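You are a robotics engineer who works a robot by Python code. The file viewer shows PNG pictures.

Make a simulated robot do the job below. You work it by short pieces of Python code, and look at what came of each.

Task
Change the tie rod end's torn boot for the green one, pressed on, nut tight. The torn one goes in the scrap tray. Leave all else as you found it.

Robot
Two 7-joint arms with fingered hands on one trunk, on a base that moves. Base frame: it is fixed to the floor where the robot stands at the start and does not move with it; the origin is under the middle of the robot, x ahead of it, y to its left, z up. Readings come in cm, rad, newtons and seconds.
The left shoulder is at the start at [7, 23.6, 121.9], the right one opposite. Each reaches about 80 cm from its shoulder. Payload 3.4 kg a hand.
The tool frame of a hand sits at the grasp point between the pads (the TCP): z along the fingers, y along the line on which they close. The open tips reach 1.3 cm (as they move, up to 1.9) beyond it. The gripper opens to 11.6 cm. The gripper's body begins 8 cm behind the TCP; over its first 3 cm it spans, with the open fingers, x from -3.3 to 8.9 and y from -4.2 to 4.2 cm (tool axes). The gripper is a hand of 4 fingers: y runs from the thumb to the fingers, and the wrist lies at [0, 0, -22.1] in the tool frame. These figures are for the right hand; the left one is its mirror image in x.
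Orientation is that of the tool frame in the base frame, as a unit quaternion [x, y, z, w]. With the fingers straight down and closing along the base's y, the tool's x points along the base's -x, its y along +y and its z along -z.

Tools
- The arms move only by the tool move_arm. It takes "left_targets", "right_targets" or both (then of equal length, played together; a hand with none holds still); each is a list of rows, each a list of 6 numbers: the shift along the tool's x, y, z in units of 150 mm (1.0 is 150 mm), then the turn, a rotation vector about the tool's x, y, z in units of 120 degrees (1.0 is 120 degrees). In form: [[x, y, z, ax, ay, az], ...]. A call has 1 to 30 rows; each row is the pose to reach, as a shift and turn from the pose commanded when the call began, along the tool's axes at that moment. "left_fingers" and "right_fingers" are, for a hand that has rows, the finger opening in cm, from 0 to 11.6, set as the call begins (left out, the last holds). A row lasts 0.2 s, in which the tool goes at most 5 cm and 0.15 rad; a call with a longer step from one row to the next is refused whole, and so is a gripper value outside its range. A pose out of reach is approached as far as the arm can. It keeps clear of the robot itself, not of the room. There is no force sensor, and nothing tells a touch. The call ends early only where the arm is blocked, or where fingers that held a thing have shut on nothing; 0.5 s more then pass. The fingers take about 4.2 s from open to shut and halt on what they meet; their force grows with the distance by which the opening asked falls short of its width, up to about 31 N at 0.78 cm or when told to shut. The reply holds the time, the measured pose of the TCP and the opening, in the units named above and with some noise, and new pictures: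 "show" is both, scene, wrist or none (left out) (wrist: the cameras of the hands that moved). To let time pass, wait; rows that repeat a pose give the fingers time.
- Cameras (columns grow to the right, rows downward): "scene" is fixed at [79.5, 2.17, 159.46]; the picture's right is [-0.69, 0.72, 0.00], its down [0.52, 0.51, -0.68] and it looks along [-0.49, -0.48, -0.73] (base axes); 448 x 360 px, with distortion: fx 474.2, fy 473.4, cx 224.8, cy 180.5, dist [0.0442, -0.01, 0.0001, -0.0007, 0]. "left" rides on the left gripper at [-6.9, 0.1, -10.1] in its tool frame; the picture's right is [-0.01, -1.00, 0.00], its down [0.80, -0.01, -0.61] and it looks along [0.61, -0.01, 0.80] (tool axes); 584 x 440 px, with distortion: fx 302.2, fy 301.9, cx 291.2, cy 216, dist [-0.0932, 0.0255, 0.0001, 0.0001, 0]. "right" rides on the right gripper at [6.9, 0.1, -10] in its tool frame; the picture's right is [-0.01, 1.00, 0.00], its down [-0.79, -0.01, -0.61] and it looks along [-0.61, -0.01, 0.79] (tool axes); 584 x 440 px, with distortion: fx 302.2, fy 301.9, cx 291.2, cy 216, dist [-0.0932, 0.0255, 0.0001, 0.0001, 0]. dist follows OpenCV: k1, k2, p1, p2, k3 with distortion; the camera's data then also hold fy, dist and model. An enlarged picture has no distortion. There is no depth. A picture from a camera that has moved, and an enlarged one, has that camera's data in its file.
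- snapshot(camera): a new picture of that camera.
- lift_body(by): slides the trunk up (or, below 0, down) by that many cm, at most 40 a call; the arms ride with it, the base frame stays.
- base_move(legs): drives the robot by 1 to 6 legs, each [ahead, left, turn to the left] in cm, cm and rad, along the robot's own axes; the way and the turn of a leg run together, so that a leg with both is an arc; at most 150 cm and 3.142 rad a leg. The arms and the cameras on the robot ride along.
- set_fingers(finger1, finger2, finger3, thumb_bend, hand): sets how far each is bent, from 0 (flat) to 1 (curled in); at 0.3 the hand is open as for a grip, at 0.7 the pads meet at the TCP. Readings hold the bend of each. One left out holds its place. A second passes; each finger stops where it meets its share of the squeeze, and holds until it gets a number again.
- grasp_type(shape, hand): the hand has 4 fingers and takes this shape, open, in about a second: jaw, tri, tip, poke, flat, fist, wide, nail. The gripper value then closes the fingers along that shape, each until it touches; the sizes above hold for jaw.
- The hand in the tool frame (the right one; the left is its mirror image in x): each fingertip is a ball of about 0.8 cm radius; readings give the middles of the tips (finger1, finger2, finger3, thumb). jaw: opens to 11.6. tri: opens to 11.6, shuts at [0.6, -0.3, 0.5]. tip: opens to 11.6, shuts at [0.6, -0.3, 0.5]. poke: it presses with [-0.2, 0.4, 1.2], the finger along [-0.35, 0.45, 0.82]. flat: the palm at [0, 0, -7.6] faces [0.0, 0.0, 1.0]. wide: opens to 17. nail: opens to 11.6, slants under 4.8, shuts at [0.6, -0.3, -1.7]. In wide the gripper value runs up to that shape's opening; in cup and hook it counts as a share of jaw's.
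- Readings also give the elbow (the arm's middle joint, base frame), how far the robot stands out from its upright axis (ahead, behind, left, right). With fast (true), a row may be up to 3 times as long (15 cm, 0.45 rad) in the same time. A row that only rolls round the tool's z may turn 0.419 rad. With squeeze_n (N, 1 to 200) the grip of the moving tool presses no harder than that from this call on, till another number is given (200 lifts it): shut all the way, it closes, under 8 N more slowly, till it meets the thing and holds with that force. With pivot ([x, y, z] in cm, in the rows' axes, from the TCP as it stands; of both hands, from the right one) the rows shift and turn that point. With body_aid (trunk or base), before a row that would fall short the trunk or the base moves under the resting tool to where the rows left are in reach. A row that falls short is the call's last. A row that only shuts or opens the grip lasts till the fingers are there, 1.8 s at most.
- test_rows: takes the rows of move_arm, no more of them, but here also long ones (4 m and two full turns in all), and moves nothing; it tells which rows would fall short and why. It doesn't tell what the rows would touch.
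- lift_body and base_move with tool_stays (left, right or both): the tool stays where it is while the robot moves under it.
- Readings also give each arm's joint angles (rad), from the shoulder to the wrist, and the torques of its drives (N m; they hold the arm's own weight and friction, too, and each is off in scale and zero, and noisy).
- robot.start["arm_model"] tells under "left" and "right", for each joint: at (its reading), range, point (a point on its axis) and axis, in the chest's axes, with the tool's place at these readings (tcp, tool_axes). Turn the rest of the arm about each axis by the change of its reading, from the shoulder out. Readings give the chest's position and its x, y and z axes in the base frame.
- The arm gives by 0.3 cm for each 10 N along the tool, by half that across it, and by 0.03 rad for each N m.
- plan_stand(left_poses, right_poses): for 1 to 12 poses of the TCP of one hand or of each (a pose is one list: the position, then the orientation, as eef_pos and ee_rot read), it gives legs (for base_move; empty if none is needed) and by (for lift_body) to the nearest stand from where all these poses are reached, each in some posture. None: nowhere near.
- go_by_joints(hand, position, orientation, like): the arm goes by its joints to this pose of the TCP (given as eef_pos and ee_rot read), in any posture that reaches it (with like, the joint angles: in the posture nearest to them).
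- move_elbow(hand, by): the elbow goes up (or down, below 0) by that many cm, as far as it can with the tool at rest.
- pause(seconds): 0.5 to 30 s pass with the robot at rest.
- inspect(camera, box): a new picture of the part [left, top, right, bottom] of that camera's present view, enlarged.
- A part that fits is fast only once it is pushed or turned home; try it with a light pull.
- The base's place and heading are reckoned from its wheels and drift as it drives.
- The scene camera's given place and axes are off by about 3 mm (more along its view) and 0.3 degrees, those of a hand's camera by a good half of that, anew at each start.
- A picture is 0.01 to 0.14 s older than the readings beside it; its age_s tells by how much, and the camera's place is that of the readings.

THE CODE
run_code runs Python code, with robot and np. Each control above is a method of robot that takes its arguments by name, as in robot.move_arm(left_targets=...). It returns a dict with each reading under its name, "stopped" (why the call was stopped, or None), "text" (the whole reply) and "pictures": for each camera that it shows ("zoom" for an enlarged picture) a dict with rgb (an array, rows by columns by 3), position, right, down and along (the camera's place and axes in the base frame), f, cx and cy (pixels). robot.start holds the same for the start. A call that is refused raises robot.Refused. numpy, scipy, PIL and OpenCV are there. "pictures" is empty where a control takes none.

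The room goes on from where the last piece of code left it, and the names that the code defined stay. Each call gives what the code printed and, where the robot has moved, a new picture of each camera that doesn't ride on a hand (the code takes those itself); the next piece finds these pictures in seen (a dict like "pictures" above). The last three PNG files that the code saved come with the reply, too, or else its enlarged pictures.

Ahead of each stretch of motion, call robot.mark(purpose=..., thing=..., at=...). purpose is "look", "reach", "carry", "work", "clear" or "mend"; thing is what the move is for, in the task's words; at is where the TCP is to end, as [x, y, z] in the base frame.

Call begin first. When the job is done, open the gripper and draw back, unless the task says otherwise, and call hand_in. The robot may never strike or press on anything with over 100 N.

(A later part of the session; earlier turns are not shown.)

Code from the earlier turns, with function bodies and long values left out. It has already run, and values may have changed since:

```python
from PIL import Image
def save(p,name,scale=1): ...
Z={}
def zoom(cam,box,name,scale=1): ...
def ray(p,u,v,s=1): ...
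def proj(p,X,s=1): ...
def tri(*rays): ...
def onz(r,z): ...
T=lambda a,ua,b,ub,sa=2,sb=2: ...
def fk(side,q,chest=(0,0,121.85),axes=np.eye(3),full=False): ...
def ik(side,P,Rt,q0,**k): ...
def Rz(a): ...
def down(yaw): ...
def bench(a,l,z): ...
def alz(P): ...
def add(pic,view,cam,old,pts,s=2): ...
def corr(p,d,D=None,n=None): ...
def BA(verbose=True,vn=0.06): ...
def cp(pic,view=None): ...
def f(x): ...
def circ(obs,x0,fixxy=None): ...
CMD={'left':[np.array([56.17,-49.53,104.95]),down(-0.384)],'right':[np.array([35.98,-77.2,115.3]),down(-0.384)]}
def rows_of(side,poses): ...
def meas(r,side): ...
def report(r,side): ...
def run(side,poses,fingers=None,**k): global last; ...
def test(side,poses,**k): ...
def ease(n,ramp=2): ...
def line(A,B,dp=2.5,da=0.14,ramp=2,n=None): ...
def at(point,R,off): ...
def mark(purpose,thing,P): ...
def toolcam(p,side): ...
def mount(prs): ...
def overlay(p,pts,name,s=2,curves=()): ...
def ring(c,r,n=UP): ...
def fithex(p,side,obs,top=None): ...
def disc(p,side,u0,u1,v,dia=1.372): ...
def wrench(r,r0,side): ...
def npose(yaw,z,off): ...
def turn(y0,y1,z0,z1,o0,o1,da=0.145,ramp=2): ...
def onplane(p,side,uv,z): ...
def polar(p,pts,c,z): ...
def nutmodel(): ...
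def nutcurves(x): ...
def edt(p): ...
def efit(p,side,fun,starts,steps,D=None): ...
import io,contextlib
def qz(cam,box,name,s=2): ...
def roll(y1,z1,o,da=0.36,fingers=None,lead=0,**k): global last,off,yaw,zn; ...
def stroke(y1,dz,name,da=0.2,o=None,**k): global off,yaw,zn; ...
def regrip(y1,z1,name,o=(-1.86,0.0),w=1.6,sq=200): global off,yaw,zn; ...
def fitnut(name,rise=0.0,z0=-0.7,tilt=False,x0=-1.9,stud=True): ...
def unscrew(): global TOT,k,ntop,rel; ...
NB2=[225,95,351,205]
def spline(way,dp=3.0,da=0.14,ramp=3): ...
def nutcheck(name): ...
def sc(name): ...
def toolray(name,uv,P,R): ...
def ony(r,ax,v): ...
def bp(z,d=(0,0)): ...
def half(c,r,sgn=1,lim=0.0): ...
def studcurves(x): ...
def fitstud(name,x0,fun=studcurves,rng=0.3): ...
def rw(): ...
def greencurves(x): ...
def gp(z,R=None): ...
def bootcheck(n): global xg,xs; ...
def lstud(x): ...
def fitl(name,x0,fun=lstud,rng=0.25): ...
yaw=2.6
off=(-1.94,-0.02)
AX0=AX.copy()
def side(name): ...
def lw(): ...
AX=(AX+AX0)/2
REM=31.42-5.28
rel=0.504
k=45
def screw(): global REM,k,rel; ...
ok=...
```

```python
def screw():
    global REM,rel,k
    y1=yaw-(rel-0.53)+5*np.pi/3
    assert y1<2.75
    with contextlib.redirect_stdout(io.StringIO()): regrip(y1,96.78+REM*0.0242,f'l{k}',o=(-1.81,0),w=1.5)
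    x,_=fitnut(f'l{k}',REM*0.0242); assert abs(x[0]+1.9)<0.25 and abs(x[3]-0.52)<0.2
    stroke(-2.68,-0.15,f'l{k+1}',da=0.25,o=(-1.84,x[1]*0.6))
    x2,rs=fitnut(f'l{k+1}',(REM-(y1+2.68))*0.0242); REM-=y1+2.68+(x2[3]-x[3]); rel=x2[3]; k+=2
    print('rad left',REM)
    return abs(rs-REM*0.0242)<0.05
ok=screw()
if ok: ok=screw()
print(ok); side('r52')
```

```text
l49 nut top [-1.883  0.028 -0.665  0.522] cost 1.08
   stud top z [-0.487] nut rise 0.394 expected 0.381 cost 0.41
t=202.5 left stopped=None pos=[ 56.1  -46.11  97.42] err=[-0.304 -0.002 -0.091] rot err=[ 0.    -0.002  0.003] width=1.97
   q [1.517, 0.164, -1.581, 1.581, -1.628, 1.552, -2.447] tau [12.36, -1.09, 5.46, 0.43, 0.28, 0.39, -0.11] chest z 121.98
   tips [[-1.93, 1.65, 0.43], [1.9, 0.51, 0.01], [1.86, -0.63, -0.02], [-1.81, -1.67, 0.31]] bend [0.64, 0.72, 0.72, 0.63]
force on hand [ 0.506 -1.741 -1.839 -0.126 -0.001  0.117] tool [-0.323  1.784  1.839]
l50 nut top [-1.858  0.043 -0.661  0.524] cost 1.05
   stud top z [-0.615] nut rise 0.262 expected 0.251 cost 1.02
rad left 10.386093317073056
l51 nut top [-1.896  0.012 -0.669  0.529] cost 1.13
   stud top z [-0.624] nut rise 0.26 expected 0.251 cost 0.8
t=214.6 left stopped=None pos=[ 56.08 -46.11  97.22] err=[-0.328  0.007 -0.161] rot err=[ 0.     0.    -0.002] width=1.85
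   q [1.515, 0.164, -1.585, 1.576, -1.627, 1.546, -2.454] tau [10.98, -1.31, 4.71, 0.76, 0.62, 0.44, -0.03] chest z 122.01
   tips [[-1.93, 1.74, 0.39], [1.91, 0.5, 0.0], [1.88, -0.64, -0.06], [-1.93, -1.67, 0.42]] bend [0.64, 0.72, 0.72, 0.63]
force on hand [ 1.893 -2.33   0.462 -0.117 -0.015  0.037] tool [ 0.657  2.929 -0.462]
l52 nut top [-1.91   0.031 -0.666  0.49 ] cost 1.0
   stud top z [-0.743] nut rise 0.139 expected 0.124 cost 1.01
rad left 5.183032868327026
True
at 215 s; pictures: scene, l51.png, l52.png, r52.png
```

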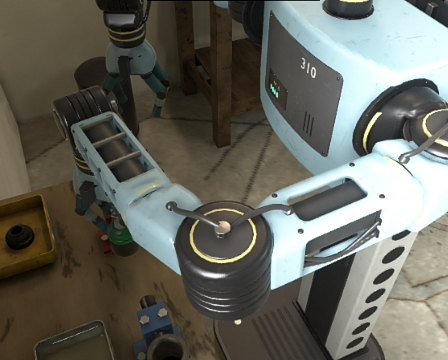

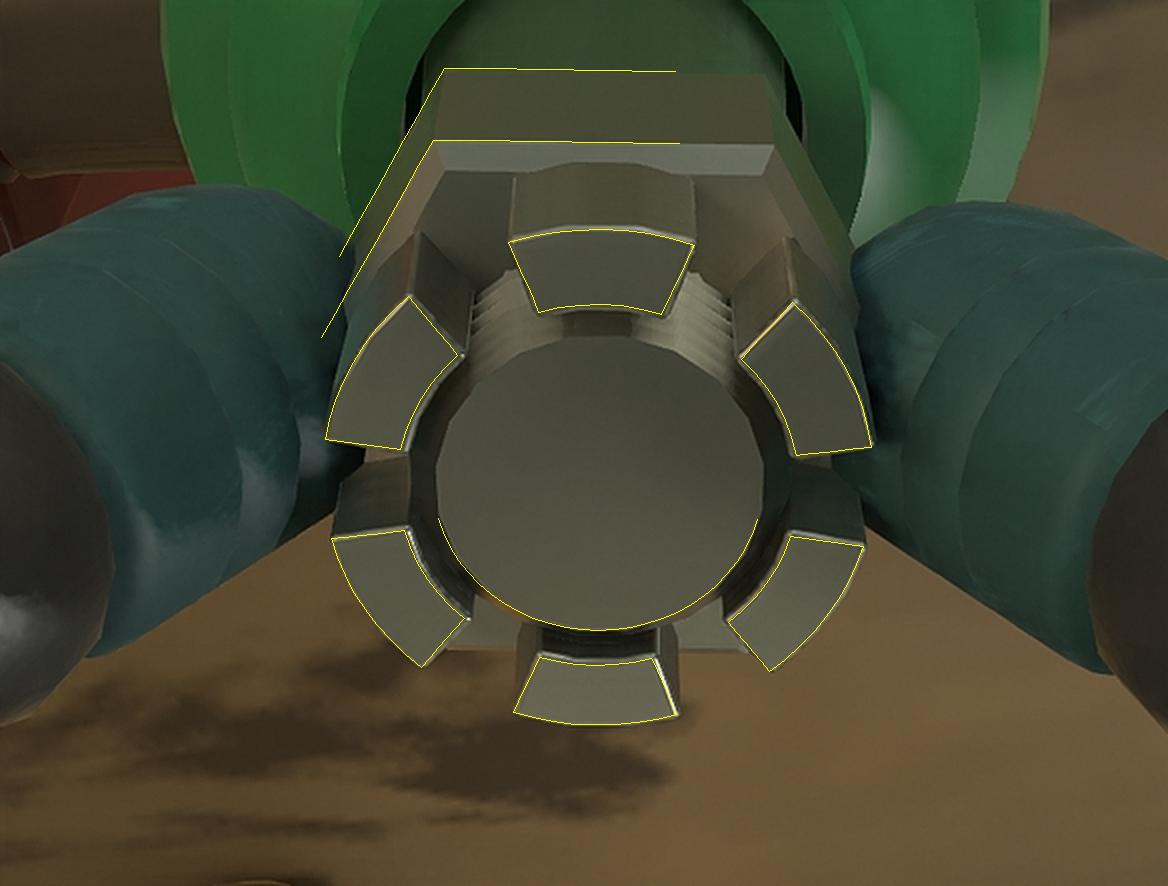

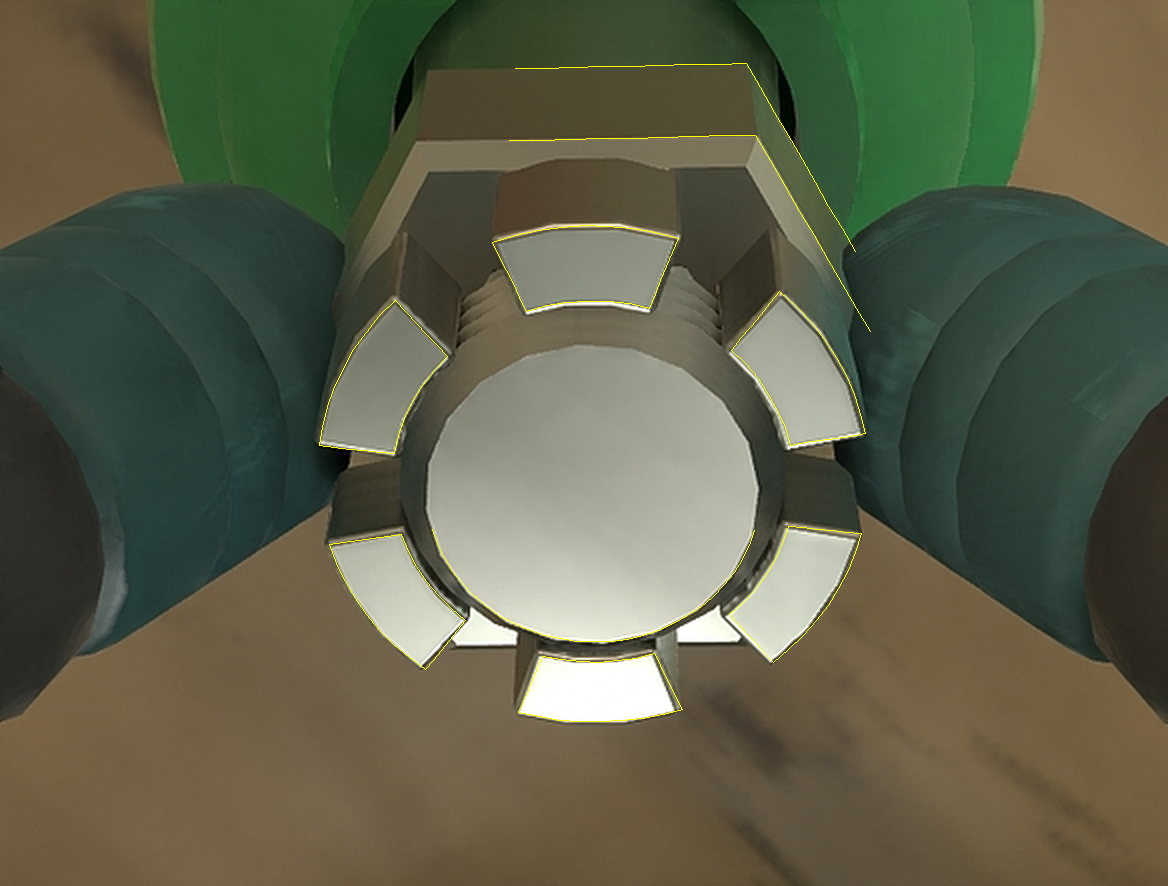

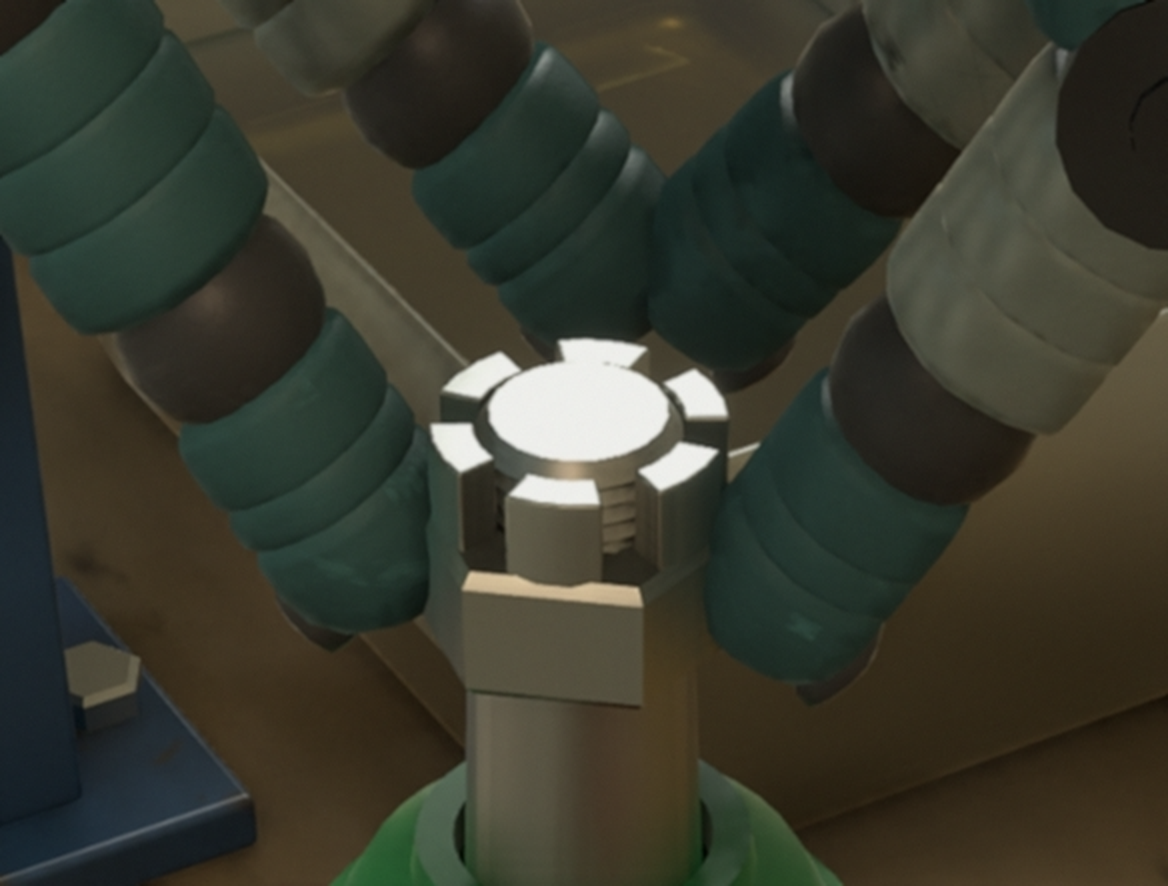

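```python
y1=yaw-(rel-0.56)+5*np.pi/3
regrip(y1,96.74+REM*0.0242,'l53',o=(-1.81,0),w=1.25)
x,_=fitnut('l53',REM*0.0242); assert abs(x[0]+1.9)<0.25 and abs(x[3]-0.52)<0.2
stroke(-2.5,-0.14,'l54',da=0.2,o=(-1.84,0.0))
x2,rs=fitnut('l54',0); REM-=y1+2.5+(x2[3]-x[3]); rel=x2[3]; print(REM); side('r54')
```

```text
t=219.6 left stopped=None pos=[ 55.97 -47.77  97.34] err=[-0.369  0.065 -0.025] rot err=[ 0.001  0.004 -0.   ] width=3.83
   q [1.358, 0.087, -1.412, 1.489, -1.792, 1.689, 2.81] tau [11.77, -0.4, 5.36, 1.2, 0.11, 0.05, 0.05] chest z 121.97
   tips [[-1.9, 2.77, 0.5], [1.9, 2.58, 0.33], [1.97, -2.57, 0.36], [-1.96, -2.68, 0.48]] bend [0.57, 0.58, 0.58, 0.56]
t=221.4 left stopped=None pos=[ 56.11 -47.86  97.14] err=[-0.229 -0.025 -0.225] rot err=[ 0.003  0.003 -0.005] width=1.97
   q [1.356, 0.089, -1.414, 1.494, -1.794, 1.688, 2.81] tau [13.39, -1.2, 6.38, 2.08, 0.37, -0.05, 0.1] chest z 121.95
   tips [[-1.94, 1.57, 0.45], [1.9, 0.42, -0.07], [1.92, -0.51, 0.04], [-1.94, -1.68, 0.33]] bend [0.64, 0.73, 0.73, 0.62]
force on hand [ 2.426 -0.582 -4.48   0.013  0.202 -0.078] tool [ 2.398 -0.689  4.48 ]
l53 nut top [-1.873  0.004 -0.782  0.557] cost 1.09
   stud top z [-0.853] nut rise 0.144 expected 0.125 cost 0.93
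t=227.8 left stopped=None pos=[ 55.96 -45.84  97.04] err=[-0.278  0.002 -0.185] rot err=[ 0.007 -0.002  0.006] width=1.97
   q [1.511, 0.166, -1.587, 1.585, -1.632, 1.553, -2.257] tau [13.06, -0.79, 7.09, 0.41, 0.26, -0.35, -0.18] chest z 121.95
   tips [[-1.94, 1.57, 0.45], [1.93, 0.4, -0.05], [1.92, -0.51, 0.04], [-1.94, -1.68, 0.33]] bend [0.64, 0.73, 0.73, 0.62]
force on hand [ 0.279  1.014 -4.077 -0.02  -0.182  0.177] tool [ 0.831 -0.645  4.077]
l54 nut top [-1.876 -0.023 -0.756  0.489] cost 1.11
   stud top z [-0.965] nut rise 0.007 expected 0 cost 0.86
0.12418008347220333
at 228 s; pictures: scene, l53.png, l54.png, r54.png
```

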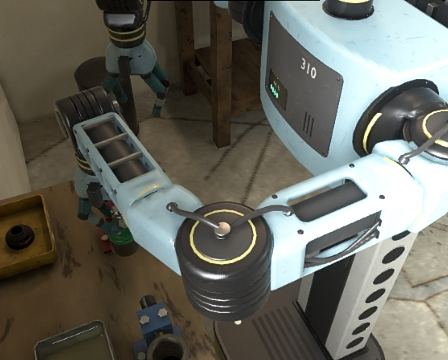

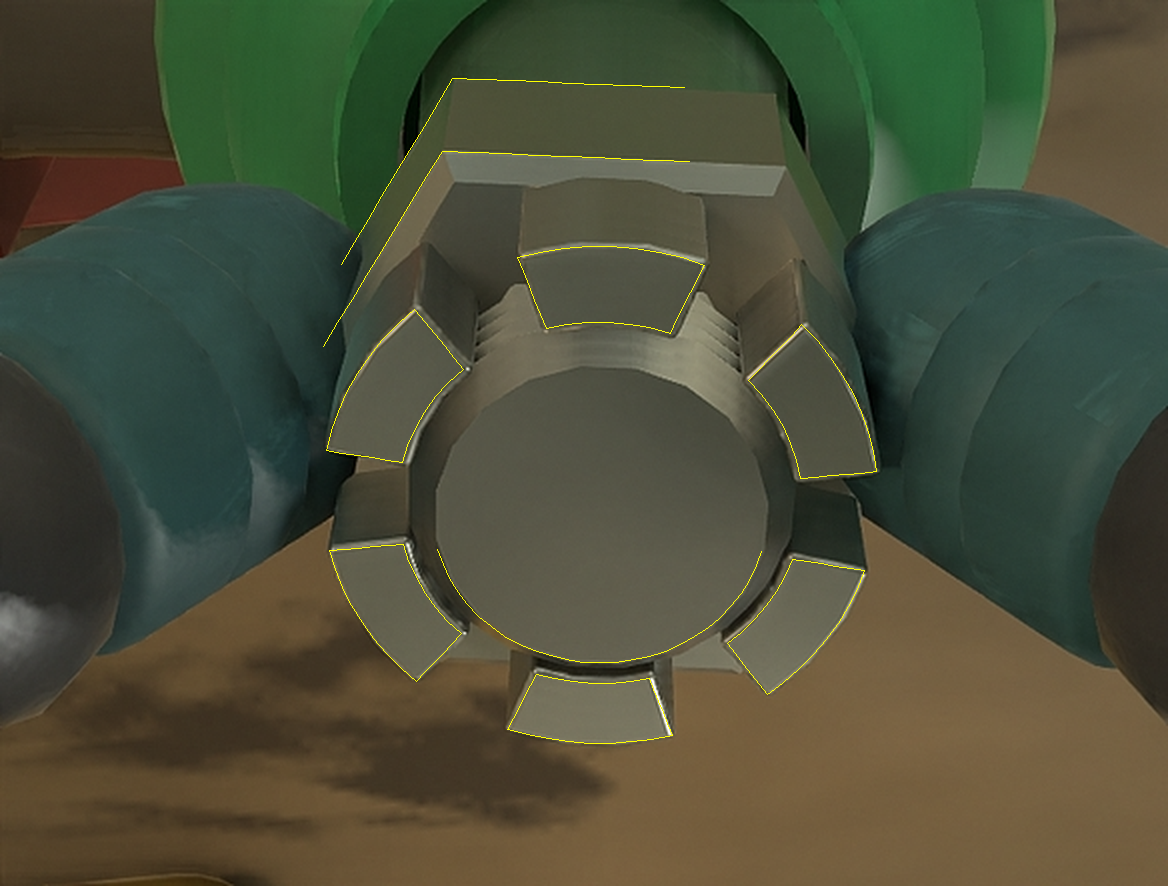

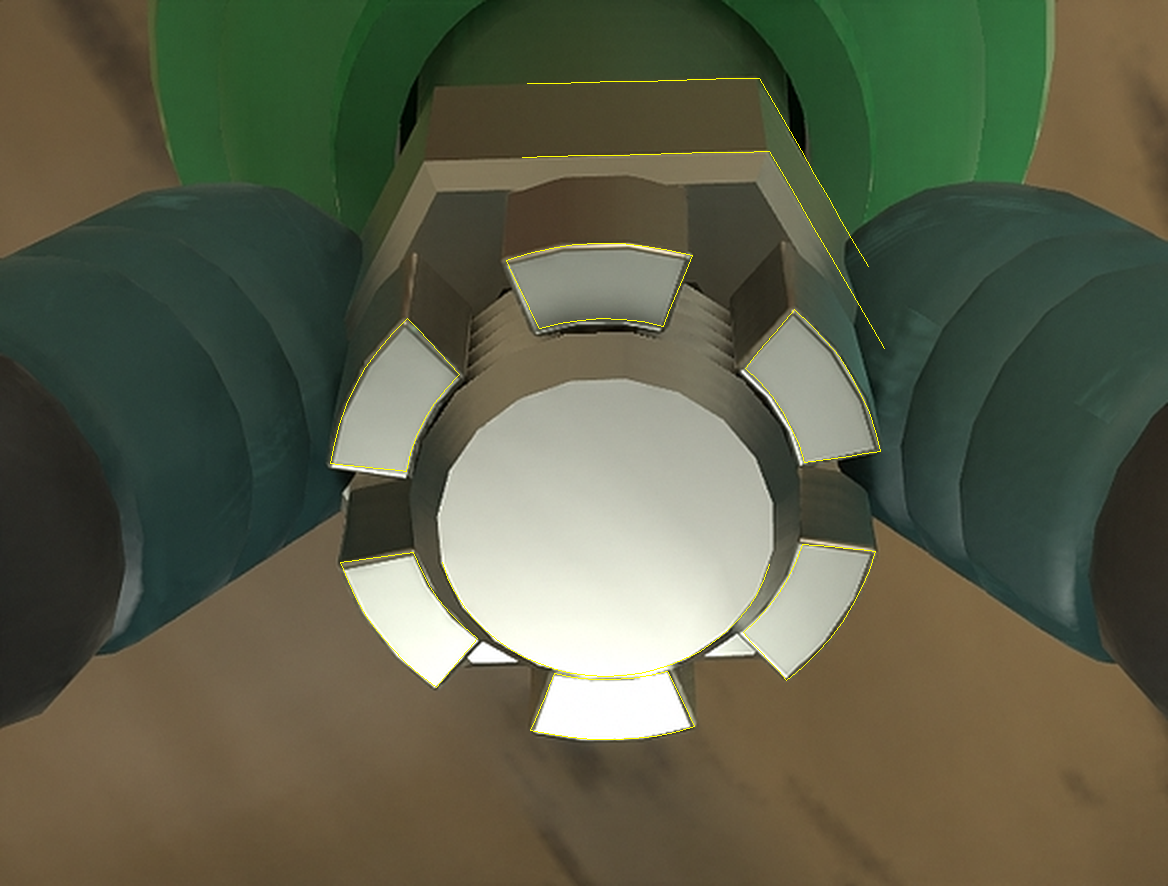

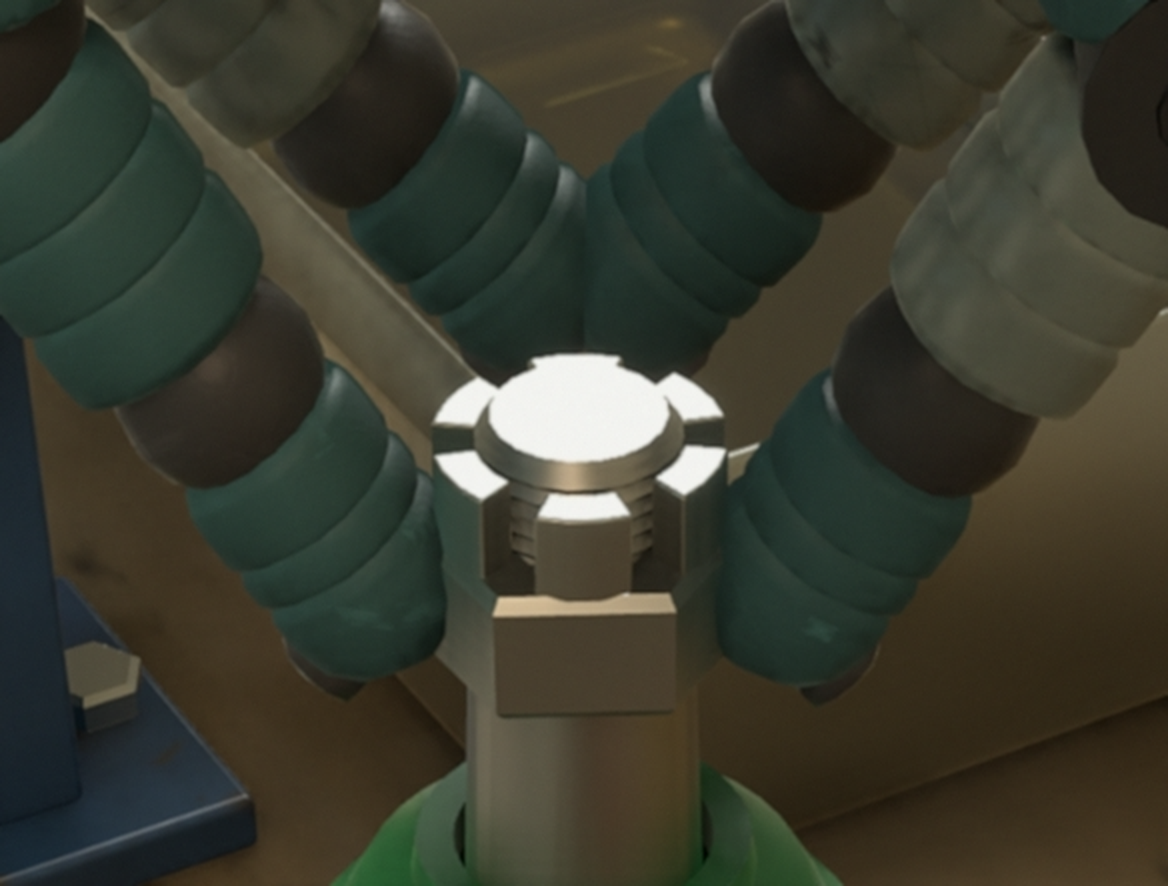

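```python
stroke(-2.85,-0.08,'l55',da=0.07)
x3,rs=fitnut('l55',0); print('nut turned',0.35+(x3[3]-x2[3])); side('r55')
```

```text
t=230.1 left stopped=None pos=[ 56.25 -46.42  97.11] err=[-0.276 -0.006 -0.035] rot err=[ 0.008 -0.003  0.014] width=1.85
   q [1.515, 0.147, -1.59, 1.552, -1.627, 1.548, -2.615] tau [12.4, -0.93, 5.91, 0.81, 0.33, 0.15, -0.46] chest z 121.95
   tips [[-1.94, 1.68, 0.42], [1.93, 0.4, -0.05], [1.92, -0.51, 0.04], [-1.89, -1.69, 0.39]] bend [0.64, 0.73, 0.72, 0.63]
force on hand [ 0.473 -1.115 -2.342 -0.05  -0.11   0.461] tool [0.133 1.204 2.342]
l55 nut top [-1.855 -0.039 -0.737  0.331] cost 1.06
   stud top z [-0.95] nut rise 0.002 expected 0 cost 0.71
nut turned 0.19106293047467515
at 230 s; pictures: scene, l55.png, r55.png
```

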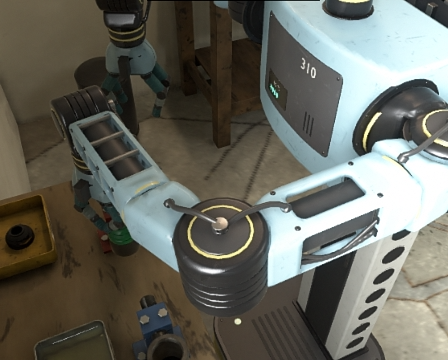

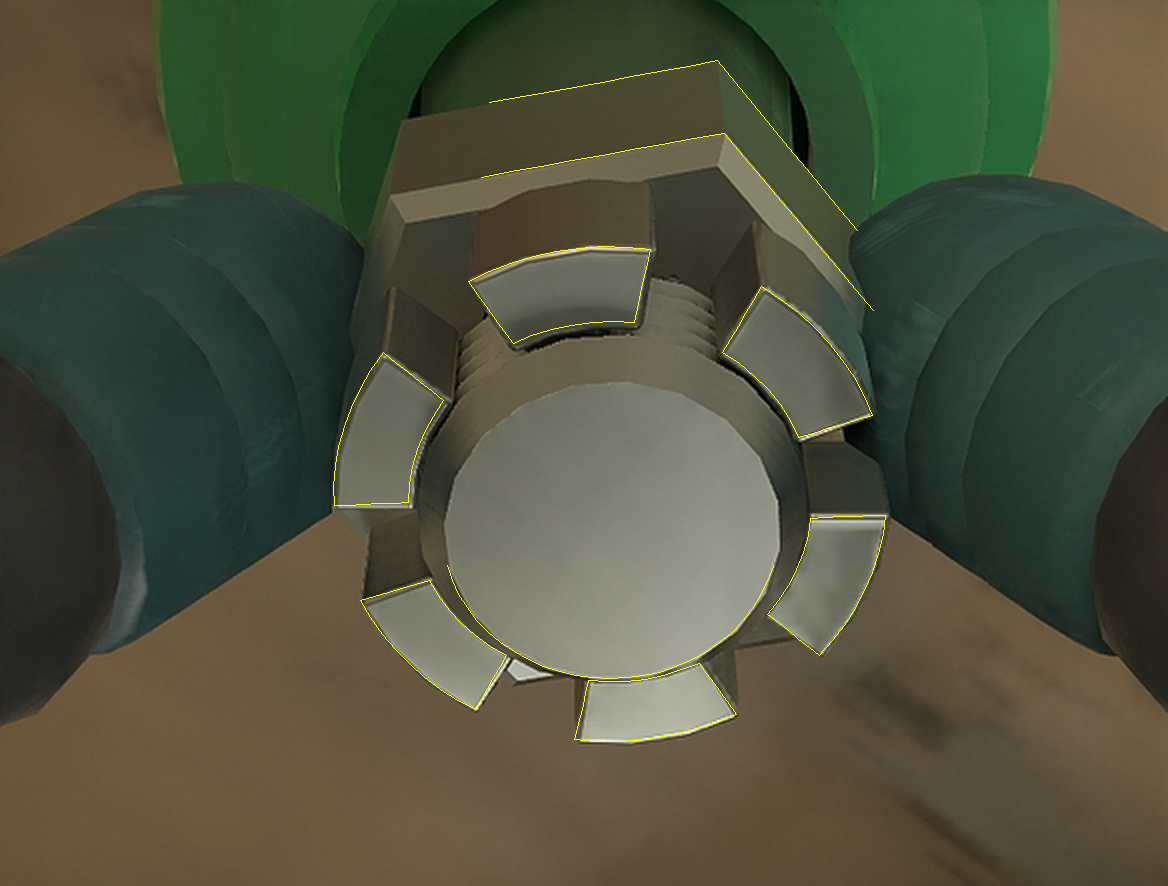

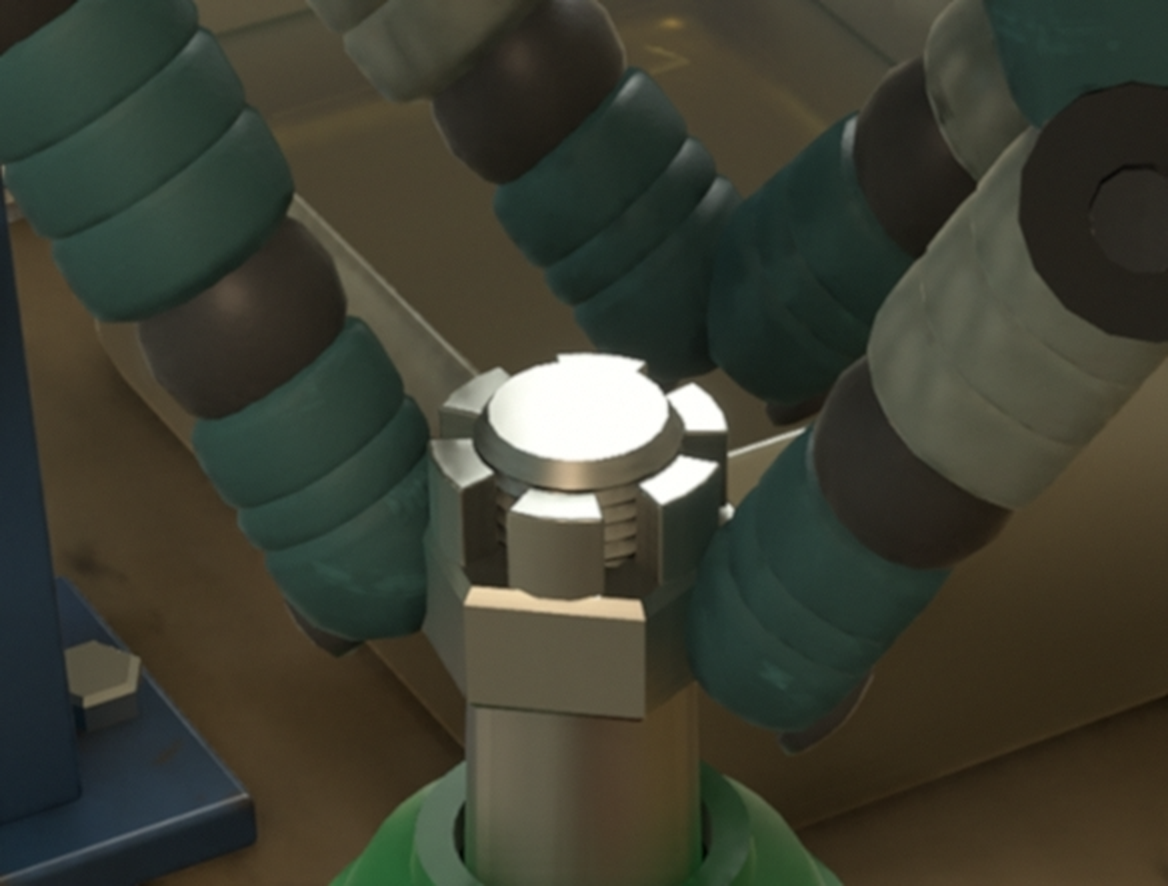

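```python
stroke(-3.0,-0.02,'l56',da=0.06)
x4,rs=fitnut('l56',0); print('nut turned',0.15+(x4[3]-x3[3])); side('r56')
```

```text
t=231.5 left stopped=None pos=[ 56.21 -46.71  96.99] err=[-0.376 -0.027 -0.135] rot err=[ 0.002 -0.004  0.011] width=1.84
   q [1.518, 0.138, -1.592, 1.545, -1.628, 1.543, -2.766] tau [13.06, 0.19, 5.52, 0.3, -0.06, 0.51, -0.44] chest z 121.92
   tips [[-1.94, 1.68, 0.42], [1.93, 0.4, -0.05], [1.92, -0.51, 0.04], [-1.96, -1.74, 0.47]] bend [0.64, 0.73, 0.72, 0.63]
force on hand [-1.497 -2.38  -2.571 -0.043 -0.087  0.444] tool [-1.818  2.145  2.571]
l56 nut top [-1.75  -0.112 -0.699  0.184] cost 0.98
   stud top z [-0.911] nut rise 0.004 expected 0 cost 1.08
nut turned 0.003543553246806941
at 232 s; pictures: scene, l56.png, r56.png
```

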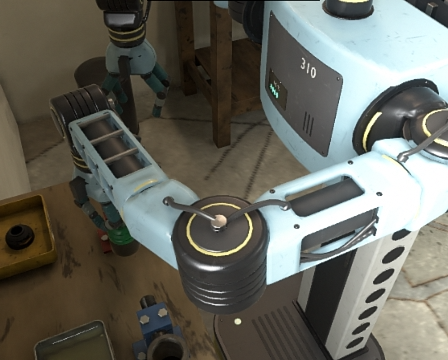

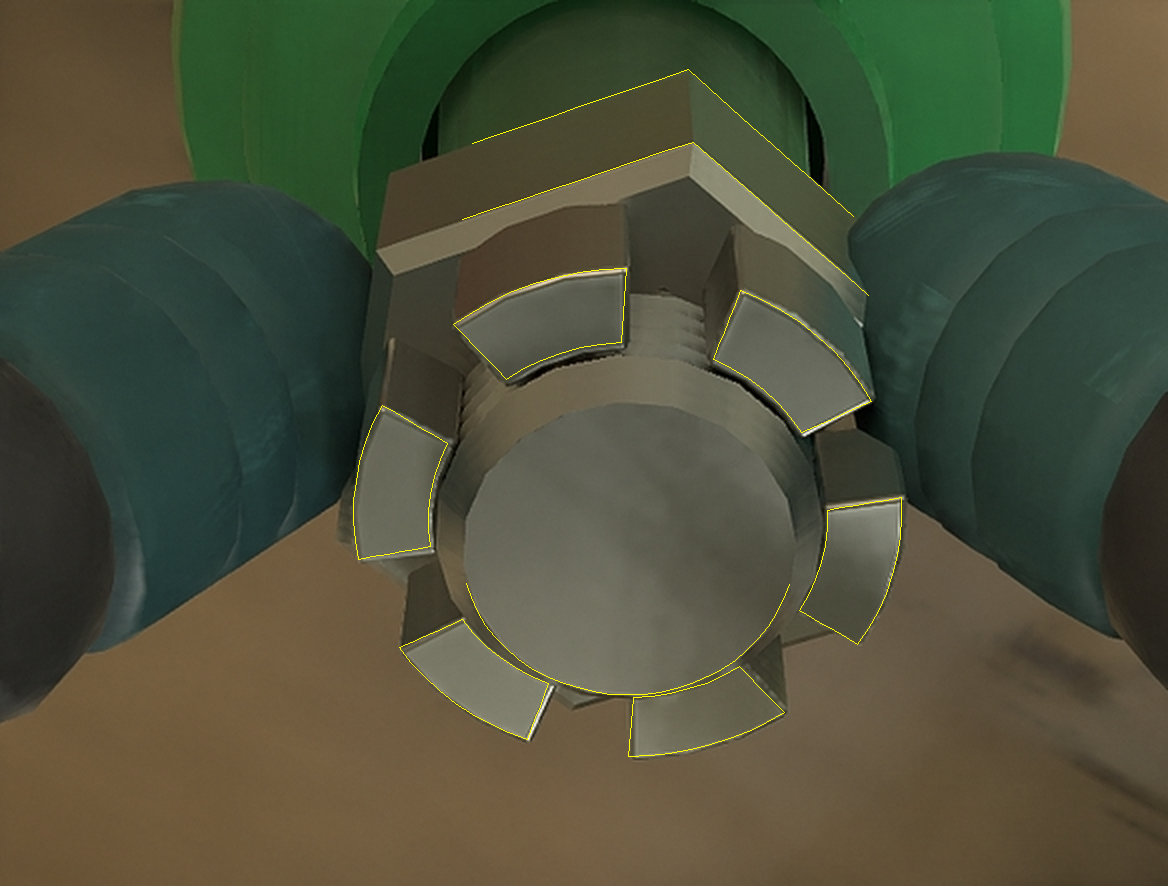

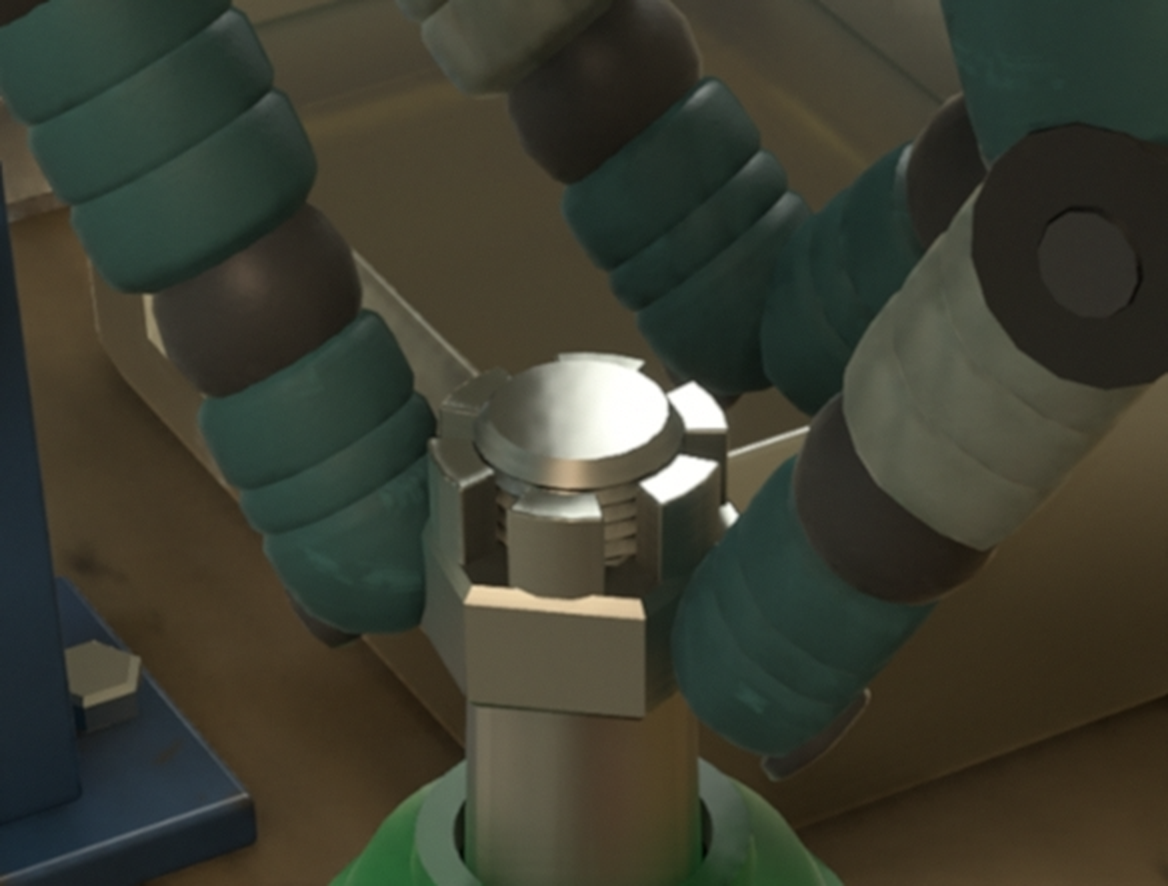

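```python
c=tuple(CMD['left']); END=(bench(58,-6,109),down(-2.3))
way=[c,(c[0]+[0,0,3.5],c[1]),(c[0]+bench(-1,1.5,7),down(-2.9)),END]
path=[c]*5+spline(way,dp=3.0,ramp=2)
t=robot.test_rows(left_targets=rows_of('left',path))['text']; print(t); assert t.startswith('every')
mark('clear','nut',END[0])
r=run('left',path,fingers=10,show='wrist'); save(r['pictures']['left'],'l.png',1.5)
p=qz('right',[240,235,345,355],'r57'); Image.fromarray(p['rgb']).rotate(180).resize((1168,886),Image.LANCZOS).save('r57.png')
qz('scene',[85,185,165,265],'s57',2)
a=np.hstack([Z['s_tie']['rgb'],Z['s57']['rgb']]); b=np.hstack([Z['s0']['rgb'],robot.snapshot(camera='scene')['pictures']['scene']['rgb']])
Image.fromarray(np.vstack([a,b])).resize((1344,1077),Image.LANCZOS).save('s57.png')
side('r58')
```

```text
every row is in reach
left fingertips at the last pose, as now bent (base frame): [[51.0, -30.3, 108.5], [52.6, -26.7, 109.0], [51.9, -26.0, 109.0], [48.4, -28.1, 108.6]]
t=237.0 left stopped=None pos=[ 50.99 -27.74 108.9 ] err=[-0.291  0.014 -0.1  ] rot err=[ 0.004 -0.    -0.003] width=10.1
   q [1.682, 0.759, -1.33, 2.327, -1.293, 1.745, -1.89] tau [8.63, -0.39, 4.13, -1.43, 0.05, -0.04, 0.03] chest z 122.0
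   tips [[-1.88, 5.8, 0.58], [1.9, 5.75, 0.52], [1.98, -5.71, 0.49], [-1.75, -5.75, 0.55]] bend [0.35, 0.36, 0.36, 0.35]
at 237 s; pictures: scene, r57.png, s57.png, r58.png
```

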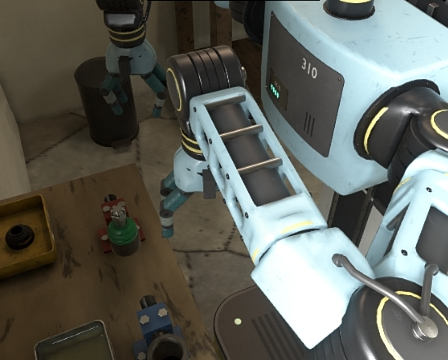

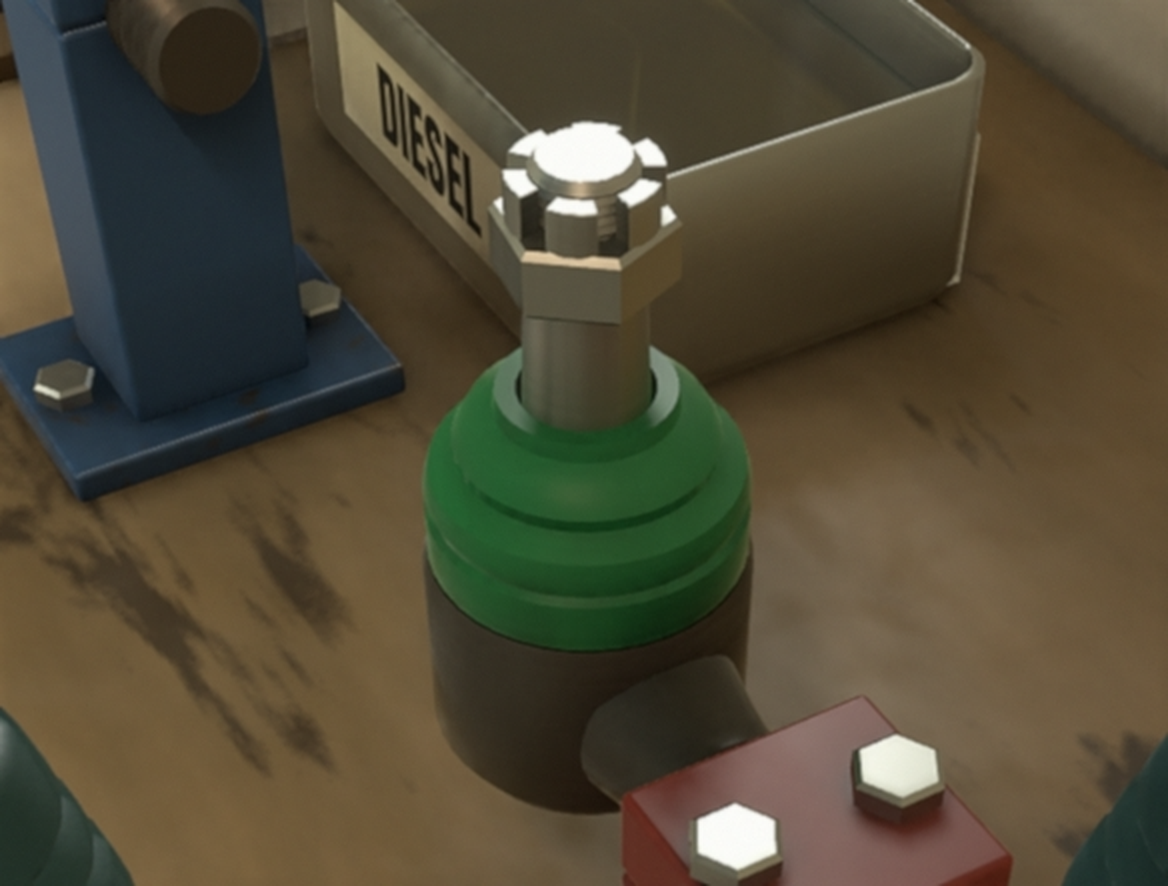

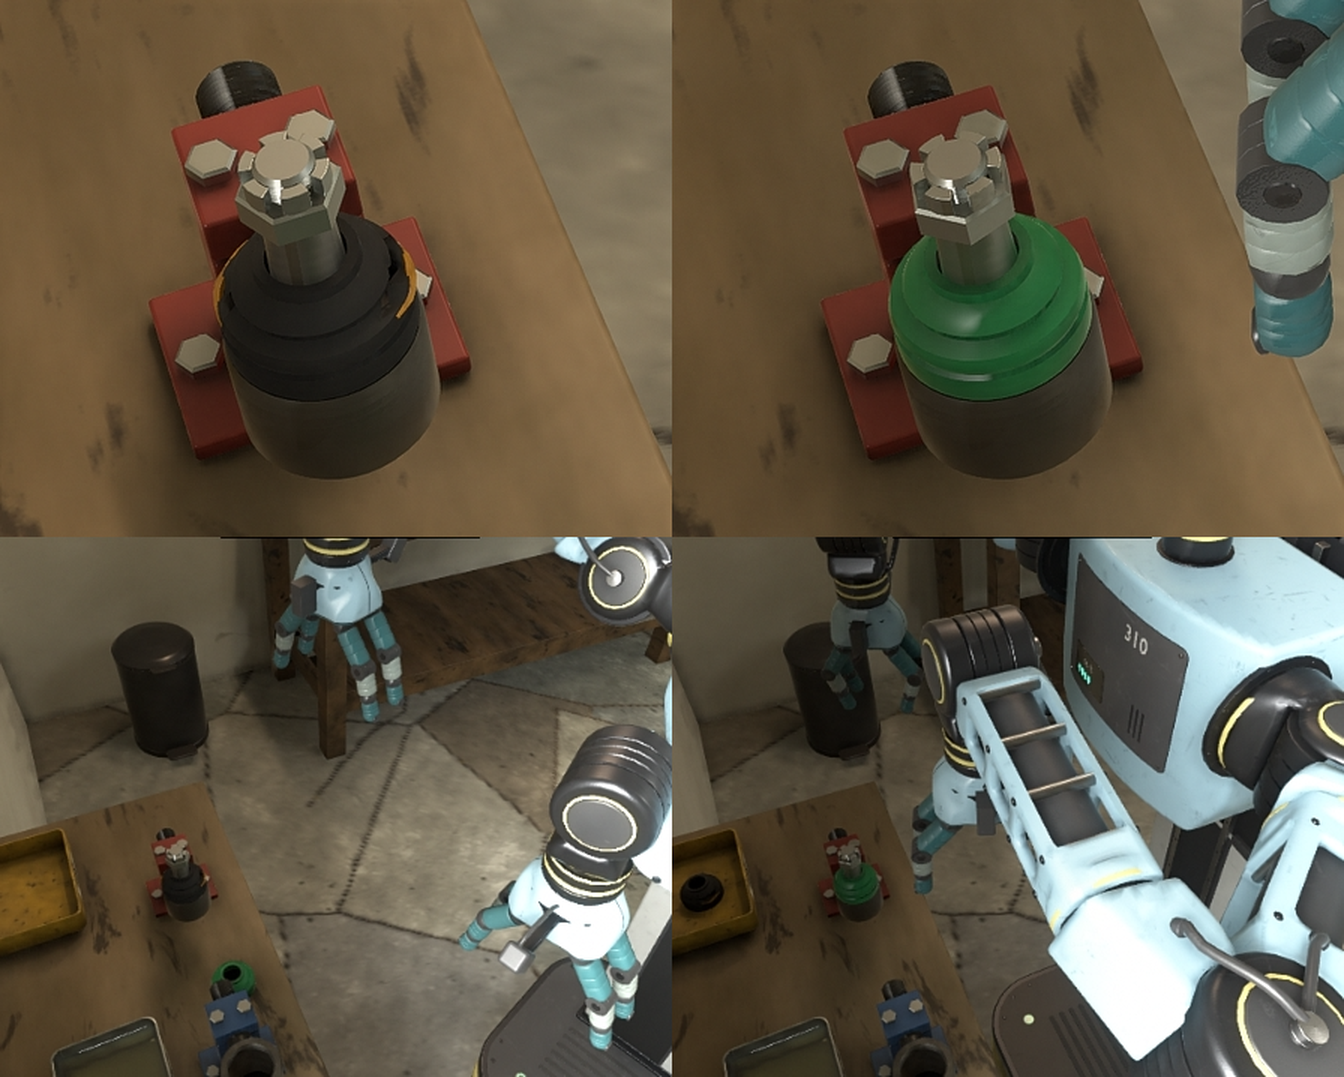

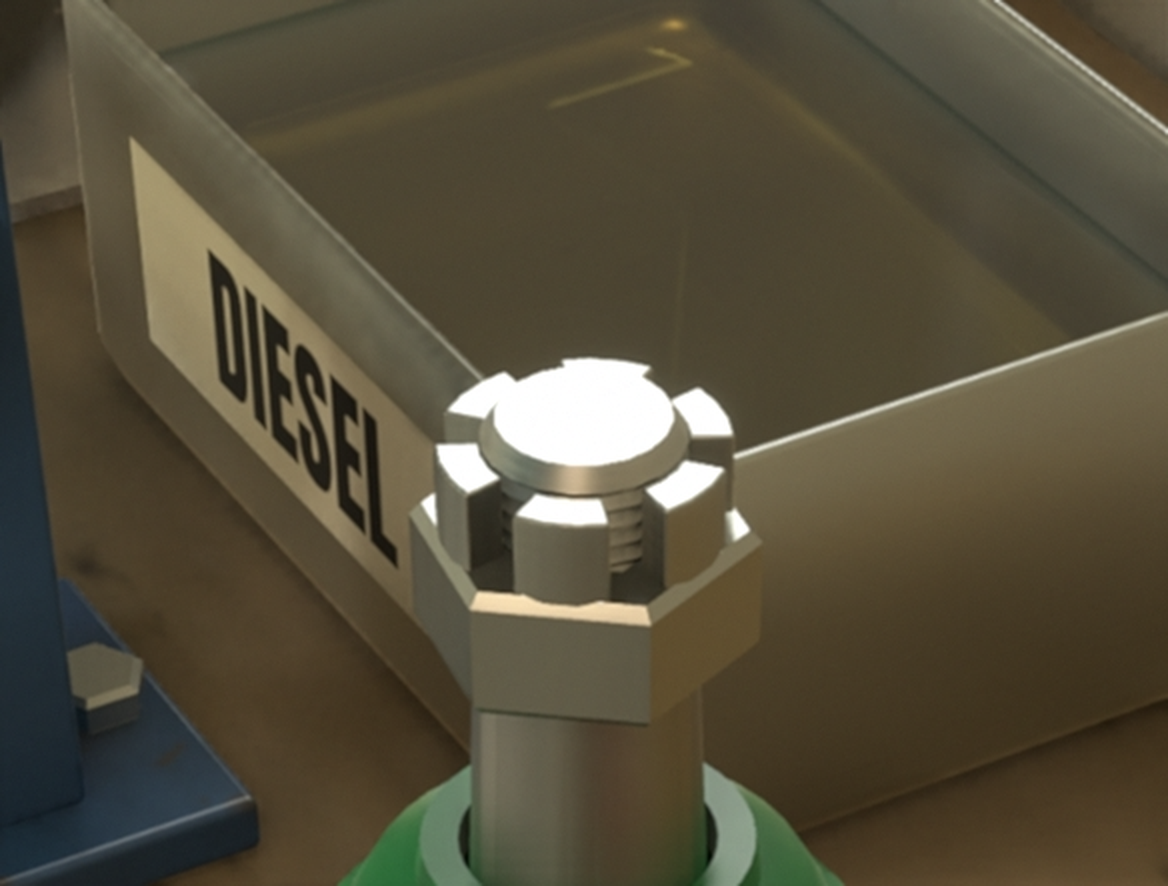

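Request:
hand_in()

```text
Handed in.
```

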